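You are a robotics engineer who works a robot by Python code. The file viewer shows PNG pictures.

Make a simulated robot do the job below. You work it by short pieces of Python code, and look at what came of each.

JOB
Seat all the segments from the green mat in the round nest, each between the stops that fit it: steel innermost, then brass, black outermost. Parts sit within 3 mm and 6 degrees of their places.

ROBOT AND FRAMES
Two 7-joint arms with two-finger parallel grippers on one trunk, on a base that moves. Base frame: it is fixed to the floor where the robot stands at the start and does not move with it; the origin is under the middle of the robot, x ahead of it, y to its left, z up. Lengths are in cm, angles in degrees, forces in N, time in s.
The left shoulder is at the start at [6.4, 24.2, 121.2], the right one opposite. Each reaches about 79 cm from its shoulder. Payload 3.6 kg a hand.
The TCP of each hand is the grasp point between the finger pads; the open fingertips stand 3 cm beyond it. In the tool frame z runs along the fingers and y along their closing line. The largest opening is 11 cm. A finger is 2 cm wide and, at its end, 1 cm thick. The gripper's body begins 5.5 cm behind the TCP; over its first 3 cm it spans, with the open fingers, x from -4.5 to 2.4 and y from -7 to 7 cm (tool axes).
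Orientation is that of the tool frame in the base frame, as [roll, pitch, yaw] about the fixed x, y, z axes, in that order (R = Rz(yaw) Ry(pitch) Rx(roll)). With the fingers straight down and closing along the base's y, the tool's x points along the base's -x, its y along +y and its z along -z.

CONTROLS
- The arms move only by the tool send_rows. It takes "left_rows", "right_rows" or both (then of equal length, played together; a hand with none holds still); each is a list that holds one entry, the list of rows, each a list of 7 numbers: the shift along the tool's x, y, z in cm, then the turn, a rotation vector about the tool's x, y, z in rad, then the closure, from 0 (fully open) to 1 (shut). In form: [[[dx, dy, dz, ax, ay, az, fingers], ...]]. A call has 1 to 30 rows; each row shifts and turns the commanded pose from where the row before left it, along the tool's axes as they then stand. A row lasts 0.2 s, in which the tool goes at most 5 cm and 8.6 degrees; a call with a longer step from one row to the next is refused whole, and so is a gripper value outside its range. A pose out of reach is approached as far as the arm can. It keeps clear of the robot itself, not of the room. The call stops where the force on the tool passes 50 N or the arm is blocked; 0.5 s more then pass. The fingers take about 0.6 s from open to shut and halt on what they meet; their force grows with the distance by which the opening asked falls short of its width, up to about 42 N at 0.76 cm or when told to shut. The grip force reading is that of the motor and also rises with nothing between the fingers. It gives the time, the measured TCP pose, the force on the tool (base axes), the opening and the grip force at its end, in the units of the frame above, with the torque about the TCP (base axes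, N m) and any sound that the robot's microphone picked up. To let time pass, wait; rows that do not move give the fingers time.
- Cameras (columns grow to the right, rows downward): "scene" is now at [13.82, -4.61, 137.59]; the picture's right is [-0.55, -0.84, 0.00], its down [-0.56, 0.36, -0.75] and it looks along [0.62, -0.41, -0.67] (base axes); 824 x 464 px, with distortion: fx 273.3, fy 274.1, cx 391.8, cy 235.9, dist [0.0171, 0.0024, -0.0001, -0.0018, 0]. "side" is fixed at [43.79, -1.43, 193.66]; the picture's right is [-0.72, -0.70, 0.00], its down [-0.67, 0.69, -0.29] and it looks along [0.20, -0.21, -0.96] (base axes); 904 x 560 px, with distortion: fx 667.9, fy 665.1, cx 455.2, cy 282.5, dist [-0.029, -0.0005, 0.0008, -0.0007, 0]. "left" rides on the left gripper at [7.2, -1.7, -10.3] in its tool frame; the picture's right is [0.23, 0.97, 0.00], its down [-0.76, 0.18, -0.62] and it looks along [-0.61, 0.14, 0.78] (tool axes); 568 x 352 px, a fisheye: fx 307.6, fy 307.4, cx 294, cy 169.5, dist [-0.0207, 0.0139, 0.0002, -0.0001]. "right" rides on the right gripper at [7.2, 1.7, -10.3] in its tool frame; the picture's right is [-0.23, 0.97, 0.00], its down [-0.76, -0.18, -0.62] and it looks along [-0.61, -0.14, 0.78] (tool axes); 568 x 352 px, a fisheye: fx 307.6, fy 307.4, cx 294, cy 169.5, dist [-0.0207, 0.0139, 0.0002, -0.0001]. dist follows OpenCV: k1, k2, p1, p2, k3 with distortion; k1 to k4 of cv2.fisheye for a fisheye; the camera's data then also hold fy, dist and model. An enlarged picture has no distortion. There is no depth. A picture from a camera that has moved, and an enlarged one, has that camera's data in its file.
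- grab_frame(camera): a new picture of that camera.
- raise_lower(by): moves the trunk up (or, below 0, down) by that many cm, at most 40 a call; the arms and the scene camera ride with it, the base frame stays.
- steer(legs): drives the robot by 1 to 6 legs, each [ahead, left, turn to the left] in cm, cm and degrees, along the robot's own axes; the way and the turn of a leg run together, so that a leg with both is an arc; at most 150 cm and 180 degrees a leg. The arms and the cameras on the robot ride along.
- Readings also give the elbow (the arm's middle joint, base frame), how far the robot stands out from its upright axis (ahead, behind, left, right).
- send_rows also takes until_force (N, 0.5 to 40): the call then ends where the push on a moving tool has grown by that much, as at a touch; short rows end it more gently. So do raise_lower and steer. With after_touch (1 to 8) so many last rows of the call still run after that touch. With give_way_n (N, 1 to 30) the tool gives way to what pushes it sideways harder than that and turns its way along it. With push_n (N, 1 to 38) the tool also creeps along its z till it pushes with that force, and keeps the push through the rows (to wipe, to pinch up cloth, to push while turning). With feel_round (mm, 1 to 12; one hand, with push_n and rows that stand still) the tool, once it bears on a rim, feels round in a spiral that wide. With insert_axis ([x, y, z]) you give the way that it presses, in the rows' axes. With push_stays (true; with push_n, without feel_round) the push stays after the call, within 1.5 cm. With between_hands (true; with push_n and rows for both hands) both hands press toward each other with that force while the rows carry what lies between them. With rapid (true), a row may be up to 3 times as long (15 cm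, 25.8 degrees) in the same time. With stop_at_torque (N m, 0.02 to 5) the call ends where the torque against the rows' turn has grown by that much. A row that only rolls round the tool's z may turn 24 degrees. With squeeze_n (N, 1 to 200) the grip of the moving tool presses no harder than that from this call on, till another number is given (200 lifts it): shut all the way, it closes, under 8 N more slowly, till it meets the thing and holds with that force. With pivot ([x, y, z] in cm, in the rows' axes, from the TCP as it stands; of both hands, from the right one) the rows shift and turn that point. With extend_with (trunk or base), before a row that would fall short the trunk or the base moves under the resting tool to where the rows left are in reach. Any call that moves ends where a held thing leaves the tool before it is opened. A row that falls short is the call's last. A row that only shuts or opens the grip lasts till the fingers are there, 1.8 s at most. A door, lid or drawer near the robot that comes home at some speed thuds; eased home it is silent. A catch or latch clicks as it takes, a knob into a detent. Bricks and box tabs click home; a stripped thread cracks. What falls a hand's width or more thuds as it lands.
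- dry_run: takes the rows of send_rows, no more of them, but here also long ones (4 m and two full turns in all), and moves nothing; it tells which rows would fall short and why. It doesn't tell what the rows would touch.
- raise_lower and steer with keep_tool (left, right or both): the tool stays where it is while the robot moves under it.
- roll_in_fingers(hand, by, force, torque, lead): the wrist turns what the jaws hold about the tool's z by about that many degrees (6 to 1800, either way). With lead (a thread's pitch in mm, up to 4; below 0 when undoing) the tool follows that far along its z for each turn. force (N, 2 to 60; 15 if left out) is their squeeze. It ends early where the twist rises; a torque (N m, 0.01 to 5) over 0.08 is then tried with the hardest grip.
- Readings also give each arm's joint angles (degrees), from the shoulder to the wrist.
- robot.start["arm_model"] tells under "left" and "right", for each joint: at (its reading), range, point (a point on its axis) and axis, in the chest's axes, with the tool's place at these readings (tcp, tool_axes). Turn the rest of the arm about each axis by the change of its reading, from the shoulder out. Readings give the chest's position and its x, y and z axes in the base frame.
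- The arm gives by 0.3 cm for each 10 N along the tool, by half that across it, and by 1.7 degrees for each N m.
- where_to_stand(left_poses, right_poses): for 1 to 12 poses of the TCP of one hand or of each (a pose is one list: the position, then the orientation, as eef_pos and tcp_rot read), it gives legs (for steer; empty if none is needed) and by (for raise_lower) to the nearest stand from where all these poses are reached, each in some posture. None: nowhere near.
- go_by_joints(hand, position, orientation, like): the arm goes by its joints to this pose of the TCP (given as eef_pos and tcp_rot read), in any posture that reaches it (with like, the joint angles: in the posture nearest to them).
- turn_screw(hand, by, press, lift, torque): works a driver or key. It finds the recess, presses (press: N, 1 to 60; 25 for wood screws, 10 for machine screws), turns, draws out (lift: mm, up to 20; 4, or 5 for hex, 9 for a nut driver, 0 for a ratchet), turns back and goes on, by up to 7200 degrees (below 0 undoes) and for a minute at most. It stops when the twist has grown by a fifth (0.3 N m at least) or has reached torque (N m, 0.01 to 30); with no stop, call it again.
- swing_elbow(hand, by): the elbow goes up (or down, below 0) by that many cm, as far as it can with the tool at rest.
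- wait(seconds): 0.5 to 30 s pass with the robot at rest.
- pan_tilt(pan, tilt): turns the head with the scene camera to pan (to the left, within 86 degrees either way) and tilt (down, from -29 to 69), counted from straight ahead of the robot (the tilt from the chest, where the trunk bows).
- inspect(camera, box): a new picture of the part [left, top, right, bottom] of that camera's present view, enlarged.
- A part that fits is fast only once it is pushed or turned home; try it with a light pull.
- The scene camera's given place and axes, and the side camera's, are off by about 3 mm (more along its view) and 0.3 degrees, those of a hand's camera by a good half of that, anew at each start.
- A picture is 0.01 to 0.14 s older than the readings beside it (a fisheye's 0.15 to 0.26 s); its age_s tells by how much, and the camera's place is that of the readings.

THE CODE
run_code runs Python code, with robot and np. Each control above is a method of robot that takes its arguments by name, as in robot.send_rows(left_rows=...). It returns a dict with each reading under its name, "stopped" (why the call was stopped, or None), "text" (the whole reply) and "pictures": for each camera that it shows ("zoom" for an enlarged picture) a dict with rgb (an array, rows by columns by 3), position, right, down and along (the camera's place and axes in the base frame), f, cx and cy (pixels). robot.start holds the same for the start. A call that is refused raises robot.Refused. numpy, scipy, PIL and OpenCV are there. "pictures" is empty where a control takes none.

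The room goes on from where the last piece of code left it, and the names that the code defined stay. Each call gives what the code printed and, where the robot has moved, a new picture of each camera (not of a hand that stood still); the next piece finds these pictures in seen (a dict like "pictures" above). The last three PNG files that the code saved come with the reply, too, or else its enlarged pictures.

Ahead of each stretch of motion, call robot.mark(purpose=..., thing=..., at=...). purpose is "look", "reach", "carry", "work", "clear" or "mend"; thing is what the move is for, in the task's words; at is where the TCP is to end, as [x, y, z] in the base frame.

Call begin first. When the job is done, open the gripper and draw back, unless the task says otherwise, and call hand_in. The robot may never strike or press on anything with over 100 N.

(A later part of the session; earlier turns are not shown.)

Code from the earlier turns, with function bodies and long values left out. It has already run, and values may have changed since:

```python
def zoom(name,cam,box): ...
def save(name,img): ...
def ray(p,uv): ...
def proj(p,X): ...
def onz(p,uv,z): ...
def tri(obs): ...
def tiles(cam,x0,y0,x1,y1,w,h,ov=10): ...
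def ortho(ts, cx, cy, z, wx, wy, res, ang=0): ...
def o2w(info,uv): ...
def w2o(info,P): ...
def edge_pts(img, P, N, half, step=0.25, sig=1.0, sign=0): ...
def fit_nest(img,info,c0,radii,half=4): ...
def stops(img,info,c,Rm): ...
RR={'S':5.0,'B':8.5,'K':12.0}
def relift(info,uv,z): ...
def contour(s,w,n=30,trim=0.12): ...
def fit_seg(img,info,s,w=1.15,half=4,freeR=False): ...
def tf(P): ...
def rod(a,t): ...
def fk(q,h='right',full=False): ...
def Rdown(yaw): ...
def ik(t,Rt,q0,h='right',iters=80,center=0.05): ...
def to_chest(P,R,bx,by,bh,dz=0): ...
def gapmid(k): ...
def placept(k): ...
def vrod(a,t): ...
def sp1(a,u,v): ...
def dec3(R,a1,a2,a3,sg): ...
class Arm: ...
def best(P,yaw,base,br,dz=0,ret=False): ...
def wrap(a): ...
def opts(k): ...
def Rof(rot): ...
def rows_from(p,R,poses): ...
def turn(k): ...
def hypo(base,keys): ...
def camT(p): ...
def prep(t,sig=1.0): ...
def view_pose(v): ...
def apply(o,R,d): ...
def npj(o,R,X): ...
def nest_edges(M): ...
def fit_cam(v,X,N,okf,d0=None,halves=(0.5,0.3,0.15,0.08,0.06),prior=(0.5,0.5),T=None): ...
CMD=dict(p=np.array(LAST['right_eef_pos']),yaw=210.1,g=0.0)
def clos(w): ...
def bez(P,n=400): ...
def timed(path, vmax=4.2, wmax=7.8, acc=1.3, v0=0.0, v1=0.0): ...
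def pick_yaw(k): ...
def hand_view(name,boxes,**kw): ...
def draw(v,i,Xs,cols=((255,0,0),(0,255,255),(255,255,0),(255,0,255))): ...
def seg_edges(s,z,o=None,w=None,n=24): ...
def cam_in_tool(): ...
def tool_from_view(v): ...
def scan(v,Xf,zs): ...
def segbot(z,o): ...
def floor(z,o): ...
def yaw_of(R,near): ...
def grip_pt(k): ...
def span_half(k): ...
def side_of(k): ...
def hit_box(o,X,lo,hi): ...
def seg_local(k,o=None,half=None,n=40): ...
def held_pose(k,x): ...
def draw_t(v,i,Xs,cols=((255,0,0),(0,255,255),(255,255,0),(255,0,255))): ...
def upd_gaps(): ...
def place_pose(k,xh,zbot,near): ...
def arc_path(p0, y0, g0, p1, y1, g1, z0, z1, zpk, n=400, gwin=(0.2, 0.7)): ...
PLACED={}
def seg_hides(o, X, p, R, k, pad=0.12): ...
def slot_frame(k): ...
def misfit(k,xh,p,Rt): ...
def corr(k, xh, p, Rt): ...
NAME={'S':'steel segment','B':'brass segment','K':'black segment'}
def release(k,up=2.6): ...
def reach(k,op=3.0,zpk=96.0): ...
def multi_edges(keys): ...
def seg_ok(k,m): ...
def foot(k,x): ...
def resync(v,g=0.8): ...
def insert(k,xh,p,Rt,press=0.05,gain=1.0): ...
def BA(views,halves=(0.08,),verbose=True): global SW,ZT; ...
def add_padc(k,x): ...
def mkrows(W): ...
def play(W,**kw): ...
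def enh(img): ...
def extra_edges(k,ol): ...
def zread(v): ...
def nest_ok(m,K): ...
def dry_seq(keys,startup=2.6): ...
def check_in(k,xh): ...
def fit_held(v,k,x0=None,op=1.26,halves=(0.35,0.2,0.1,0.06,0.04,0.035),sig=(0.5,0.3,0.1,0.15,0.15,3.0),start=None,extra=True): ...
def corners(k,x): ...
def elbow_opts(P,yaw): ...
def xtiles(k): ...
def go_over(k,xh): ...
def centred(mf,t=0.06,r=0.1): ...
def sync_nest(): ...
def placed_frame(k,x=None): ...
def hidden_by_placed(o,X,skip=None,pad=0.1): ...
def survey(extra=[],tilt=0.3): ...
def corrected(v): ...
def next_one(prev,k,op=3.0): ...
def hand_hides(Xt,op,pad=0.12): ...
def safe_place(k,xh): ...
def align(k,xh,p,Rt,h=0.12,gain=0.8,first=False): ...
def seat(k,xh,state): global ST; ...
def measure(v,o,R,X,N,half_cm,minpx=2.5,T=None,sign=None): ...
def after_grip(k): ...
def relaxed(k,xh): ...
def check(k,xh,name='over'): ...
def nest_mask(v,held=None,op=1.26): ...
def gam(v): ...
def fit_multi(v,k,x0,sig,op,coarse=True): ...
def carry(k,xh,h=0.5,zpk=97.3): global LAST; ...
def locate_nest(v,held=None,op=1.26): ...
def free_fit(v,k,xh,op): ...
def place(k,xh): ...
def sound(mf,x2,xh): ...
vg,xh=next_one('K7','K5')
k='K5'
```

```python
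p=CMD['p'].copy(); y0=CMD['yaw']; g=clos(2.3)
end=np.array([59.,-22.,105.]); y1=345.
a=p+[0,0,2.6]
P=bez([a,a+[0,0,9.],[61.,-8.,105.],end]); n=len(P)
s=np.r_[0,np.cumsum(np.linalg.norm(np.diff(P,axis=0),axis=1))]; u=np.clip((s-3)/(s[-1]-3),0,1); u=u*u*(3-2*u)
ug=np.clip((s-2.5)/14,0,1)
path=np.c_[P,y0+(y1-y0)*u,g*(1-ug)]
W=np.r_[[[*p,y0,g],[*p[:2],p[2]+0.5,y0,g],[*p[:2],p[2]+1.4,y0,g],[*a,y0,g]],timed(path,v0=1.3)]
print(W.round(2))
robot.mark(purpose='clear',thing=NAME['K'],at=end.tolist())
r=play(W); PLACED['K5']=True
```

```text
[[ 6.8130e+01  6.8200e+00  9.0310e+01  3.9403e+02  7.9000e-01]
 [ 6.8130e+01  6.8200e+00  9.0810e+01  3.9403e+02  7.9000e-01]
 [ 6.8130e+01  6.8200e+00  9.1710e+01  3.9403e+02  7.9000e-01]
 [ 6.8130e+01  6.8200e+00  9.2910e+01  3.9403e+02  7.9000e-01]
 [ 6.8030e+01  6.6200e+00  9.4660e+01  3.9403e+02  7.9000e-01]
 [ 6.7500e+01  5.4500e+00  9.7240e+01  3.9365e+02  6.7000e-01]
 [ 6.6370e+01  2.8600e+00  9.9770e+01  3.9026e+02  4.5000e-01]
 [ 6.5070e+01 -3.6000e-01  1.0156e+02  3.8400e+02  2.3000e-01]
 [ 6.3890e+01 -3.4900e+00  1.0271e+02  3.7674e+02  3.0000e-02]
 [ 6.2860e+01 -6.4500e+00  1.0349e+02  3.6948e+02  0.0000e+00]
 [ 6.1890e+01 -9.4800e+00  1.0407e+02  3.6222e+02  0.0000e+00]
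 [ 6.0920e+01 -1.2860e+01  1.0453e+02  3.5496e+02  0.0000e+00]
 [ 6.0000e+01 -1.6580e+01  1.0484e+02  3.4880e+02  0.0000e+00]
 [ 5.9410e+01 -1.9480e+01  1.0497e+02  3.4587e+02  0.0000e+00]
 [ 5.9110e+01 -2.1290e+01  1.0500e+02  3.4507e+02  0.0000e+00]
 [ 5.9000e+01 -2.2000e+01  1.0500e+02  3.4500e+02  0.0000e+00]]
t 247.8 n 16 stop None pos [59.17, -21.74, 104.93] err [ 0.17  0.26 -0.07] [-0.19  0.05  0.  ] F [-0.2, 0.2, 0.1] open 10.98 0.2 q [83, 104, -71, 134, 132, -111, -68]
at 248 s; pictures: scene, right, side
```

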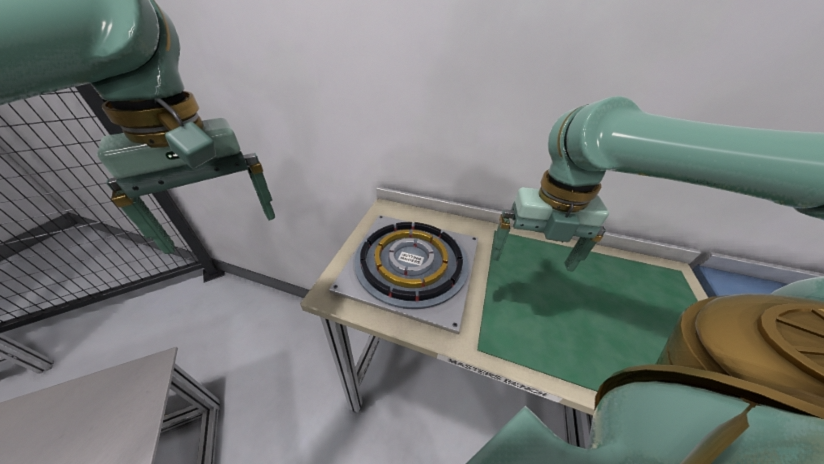

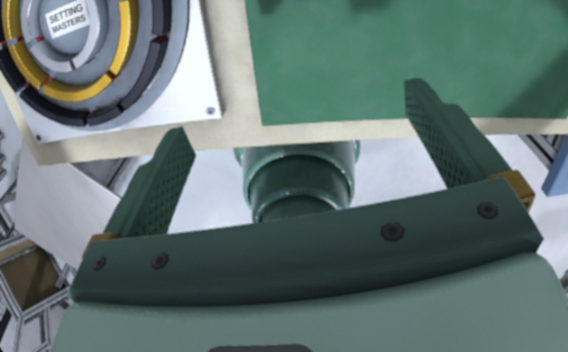

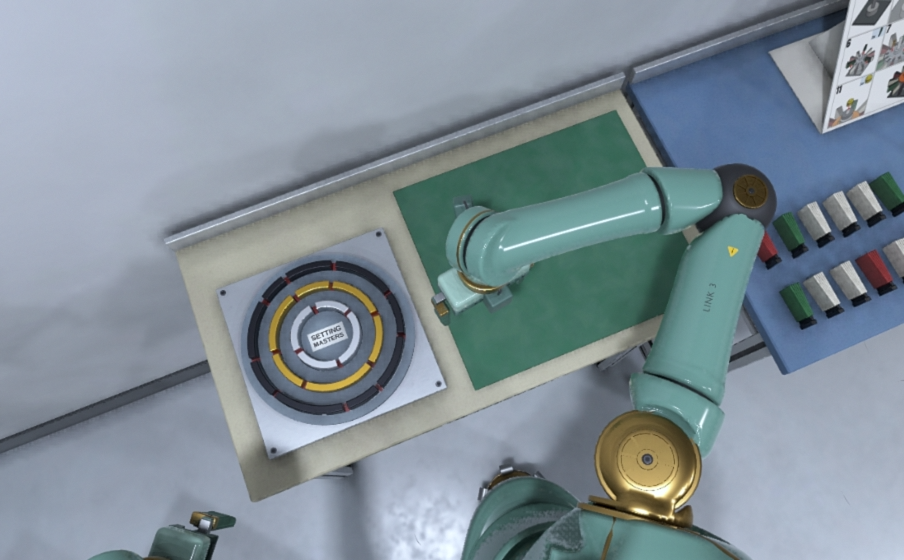

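```python
vs=survey()
from PIL import Image
z1=robot.inspect(camera='side',box=[228,245,428,432])['pictures']['zoom']['rgb']
z2=robot.inspect(camera='scene',box=[340,210,485,320])['pictures']['zoom']['rgb']
z3=robot.inspect(camera='right',box=[0,0,230,150])['pictures']['zoom']['rgb']
for nme,z in (('f_side.png',z1),('f_scene.png',z2),('f_right.png',z3)):
    im=Image.fromarray(z); im=im.resize((int(im.width*1.6),int(im.height*1.6)),Image.LANCZOS); im.save(nme)
```

```text
sd 536 0.0048 [-0.15 -0.   -0.05  0.02  0.07 -0.1 ]
sc 392 0.0028 [ 0.01 -0.04  0.01 -0.03 -0.02 -0.03]
S1 radial 0.06 along 0.07 up 0.03  tilt 0.3 0.8 yaw 1.0 n [94, 78] med 0.023
S4 radial -0.04 along 0.01 up -0.01  tilt -0.7 -0.1 yaw 1.1 n [91, 91] med 0.014
S2 radial -0.04 along 0.00 up 0.05  tilt -0.1 -0.1 yaw -0.1 n [85, 92] med 0.013
S3 radial 0.13 along -0.07 up -0.01  tilt 1.5 6.0 yaw 0.3 n [96, 95] med 0.024
B5 radial 0.00 along 0.04 up -0.11  tilt 0.8 6.0 yaw 0.2 n [95, 95] med 0.027
B1 radial 0.01 along 0.05 up -0.04  tilt 0.2 3.6 yaw 0.3 n [95, 96] med 0.012
B4 radial -0.05 along -0.03 up -0.15  tilt -0.7 -0.4 yaw 0.7 n [79, 96] med 0.009
B3 radial 0.01 along -0.00 up 0.06  tilt -0.3 -10.3 yaw 0.7 n [91, 96] med 0.020
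B2 radial 0.07 along 0.09 up 0.05  tilt 0.9 2.4 yaw 0.8 n [95, 96] med 0.013
B6 radial 0.04 along 0.05 up 0.02  tilt -0.0 0.1 yaw 0.1 n [95, 96] med 0.008
K3 radial -0.04 along 0.12 up 0.05  tilt 0.1 2.9 yaw -0.2 n [96, 96] med 0.014
K1 radial -0.04 along -0.06 up 0.01  tilt 0.2 1.2 yaw -0.1 n [96, 95] med 0.011
K2 radial 0.09 along 0.07 up -0.07  tilt 0.4 0.2 yaw 0.5 n [96, 96] med 0.006
K9 radial -0.01 along 0.03 up -0.02  tilt 0.5 0.0 yaw 0.0 n [96, 96] med 0.014
K4 radial -0.05 along -0.01 up 0.12  tilt 0.1 -6.0 yaw 0.3 n [95, 96] med 0.010
K8 radial -0.00 along 0.00 up 0.03  tilt -0.2 1.0 yaw 0.1 n [96, 92] med 0.005
K6 radial -0.07 along -0.01 up 0.03  tilt -0.4 -1.1 yaw -0.0 n [96, 95] med 0.009
K7 radial -0.02 along 0.05 up 0.05  tilt -0.2 1.5 yaw 0.1 n [96, 96] med 0.007
K5 radial -0.05 along -0.04 up 0.02  tilt -0.3 0.0 yaw 0.2 n [96, 96] med 0.013
at 248 s; pictures: f_side.png, f_scene.png, f_right.png
```

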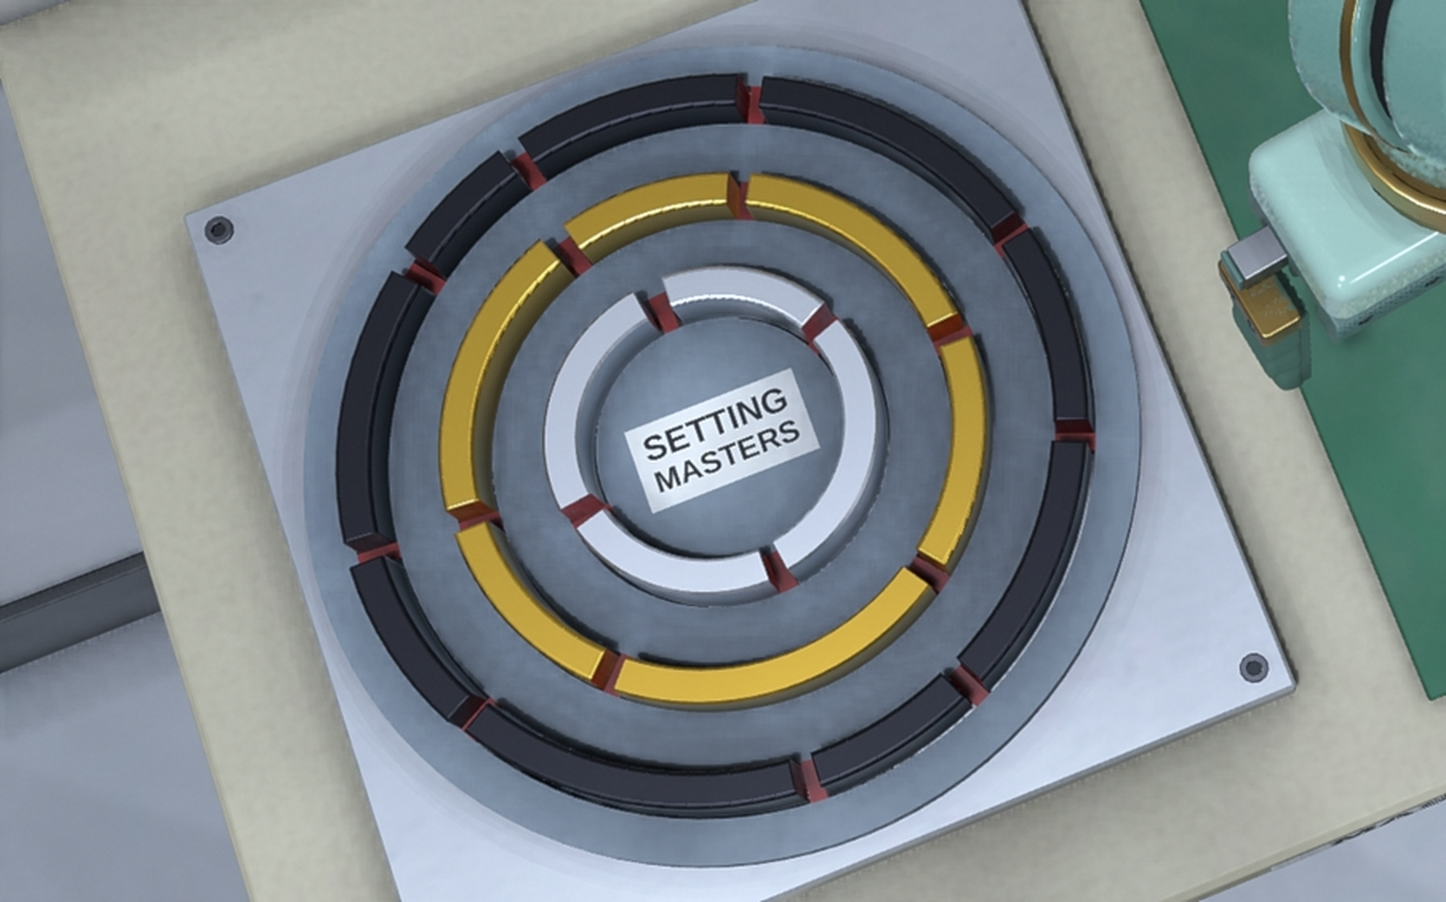

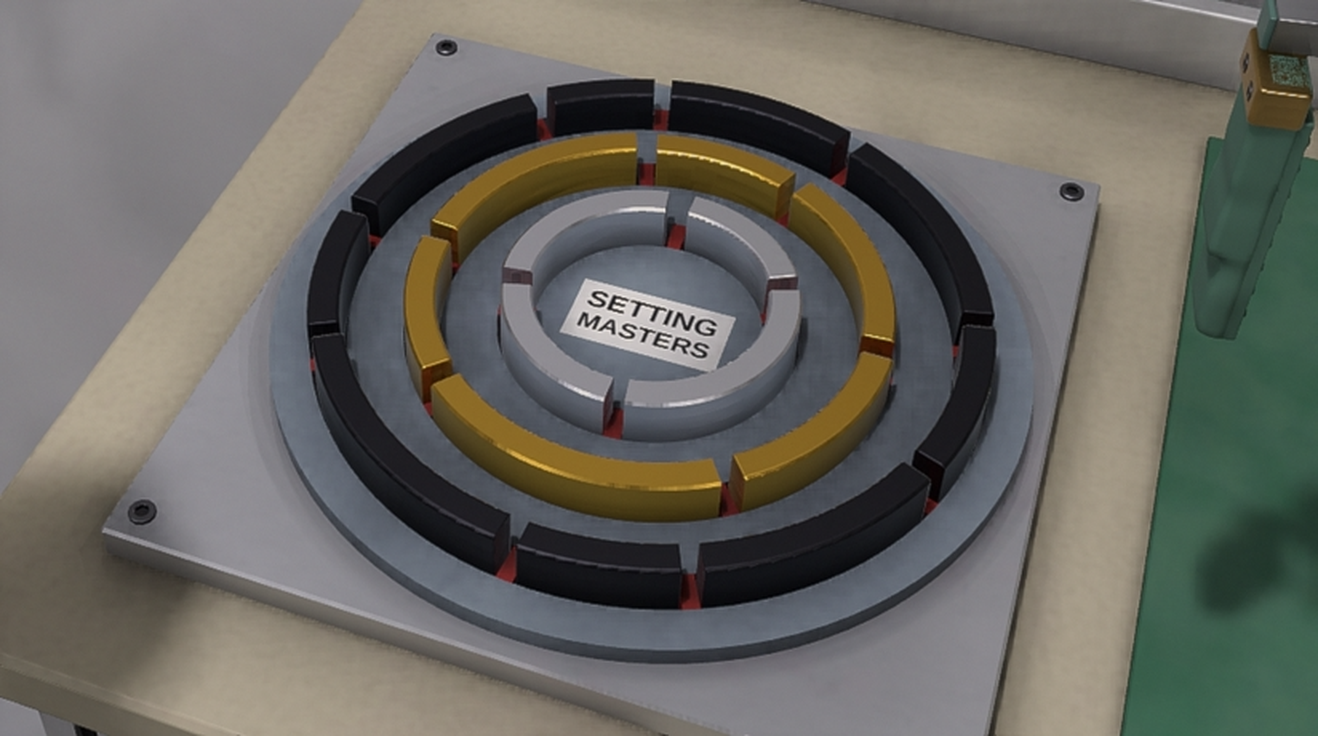

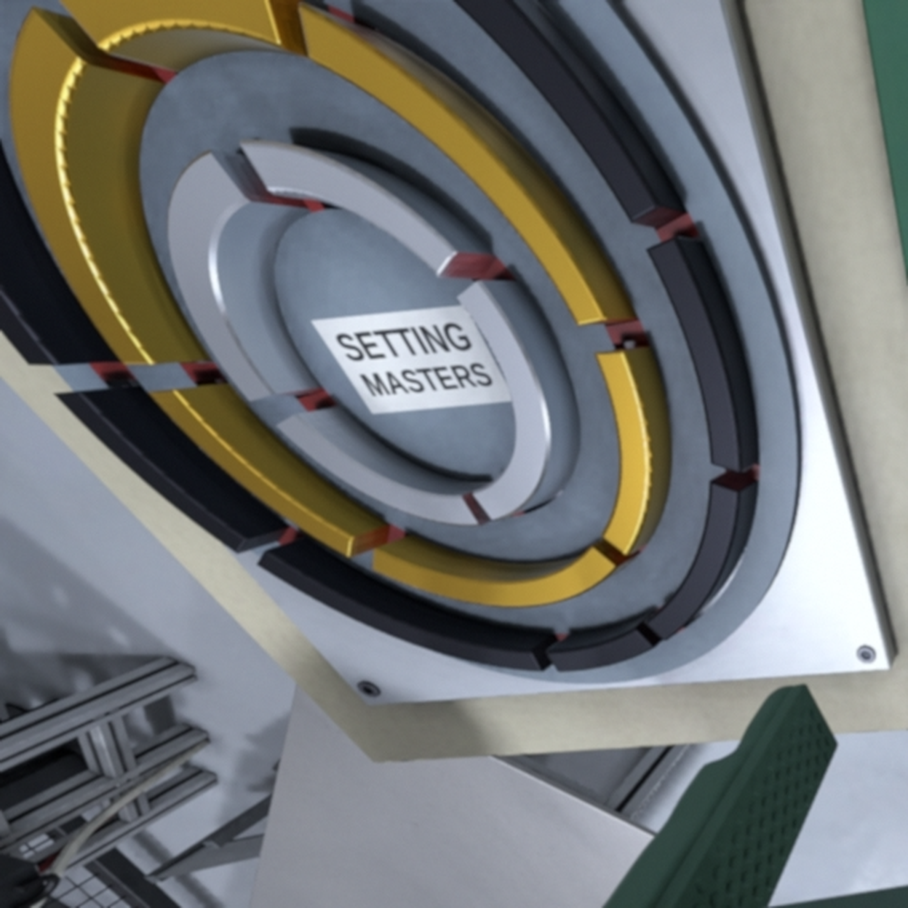

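```python
import cv2
def zoomview(cam,v,k):
    o,R=apply(*view_pose(v),v['d'])
    P,Rs=placed_frame(k,np.zeros(6))
    return o,R,P,Rs
```

```text
at 248 s; pictures: none, as the robot has not moved
```

```python
def overlay(k,v):
    cam=v['cam']; full=robot.grab_frame(camera=cam)['pictures'][cam]
    s=dict(R=RR[k[0]],m=np.zeros(2),phi=0.,half=span_half(k))
    P,Rs=placed_frame(k,np.zeros(6))
    o0,R0=view_pose(v); o,R=apply(o0,R0,v['d'])
    Xl,_=seg_edges(s,0.,Rs.T@(o-P),w=1.2,n=30); X=Xl@Rs.T+P
    Rf=np.array([full['right'],full['down'],full['along']]).T
    q,_=npj(np.array(full['position']),Rf,X); u=q*full['f']+[full['cx'],full['cy']]
    c=(u.min(0)+u.max(0))/2; hw=max((u.max(0)-u.min(0)).max()/2+6,18)
    z=robot.inspect(camera=cam,box=[int(c[0]-hw),int(c[1]-hw),int(c[0]+hw),int(c[1]+hw)])['pictures']['zoom']
    Rz=np.array([z['right'],z['down'],z['along']]).T
    # same mount correction as the survey view
    Rz2=R@R0.T@Rz; oz=np.array(z['position'])+(o-o0)
    q,_=npj(oz,Rz2,X); u=q*z['f']+[z['cx'],z['cy']]
    img=(255*(z['rgb']/255.)**0.6).astype(np.uint8); sc=420/img.shape[0]
    img=cv2.resize(img,None,fx=sc,fy=sc,interpolation=cv2.INTER_AREA if sc<1 else cv2.INTER_CUBIC)
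    for p_ in (u+0.5)*sc-0.5: cv2.circle(img,(int(round(p_[0])),int(round(p_[1]))),1,(255,0,0),-1)
    cv2.putText(img,k+' '+cam,(5,18),0,0.6,(0,255,0),2)
    return cv2.resize(img,(420,420))
rows=[np.hstack([overlay(k_,v) for k_ in ('S3','B5','B3','K4')]) for v in vs]
Image.fromarray(np.vstack(rows)).save('tiltchk.png')
```

```text
at 248 s; pictures: tiltchk.png
```

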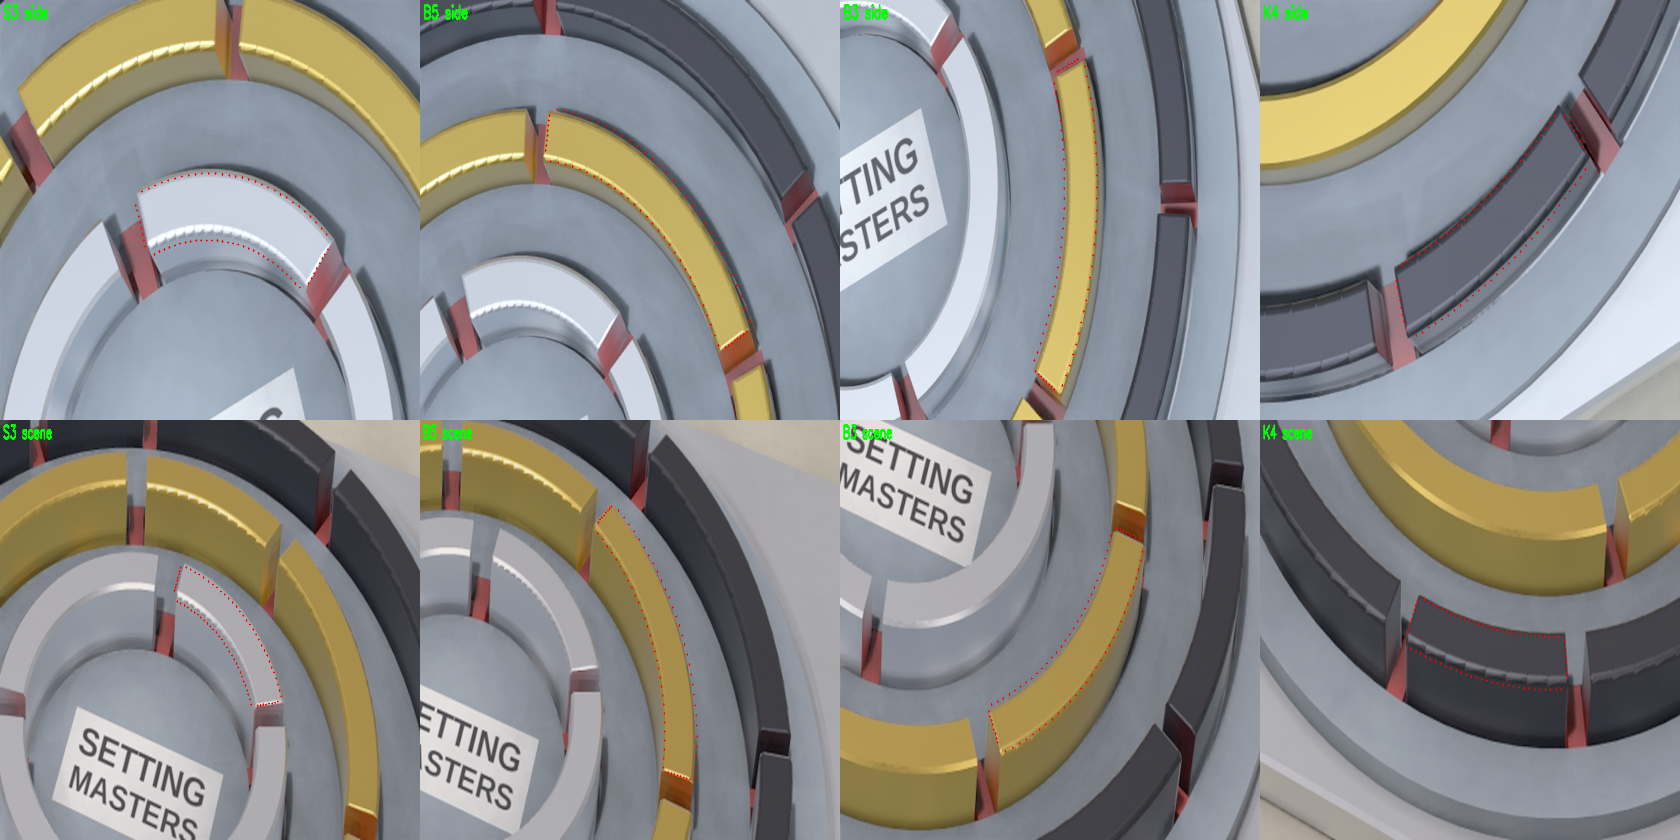

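Request:
hand_in()

```text
Handed in.
```

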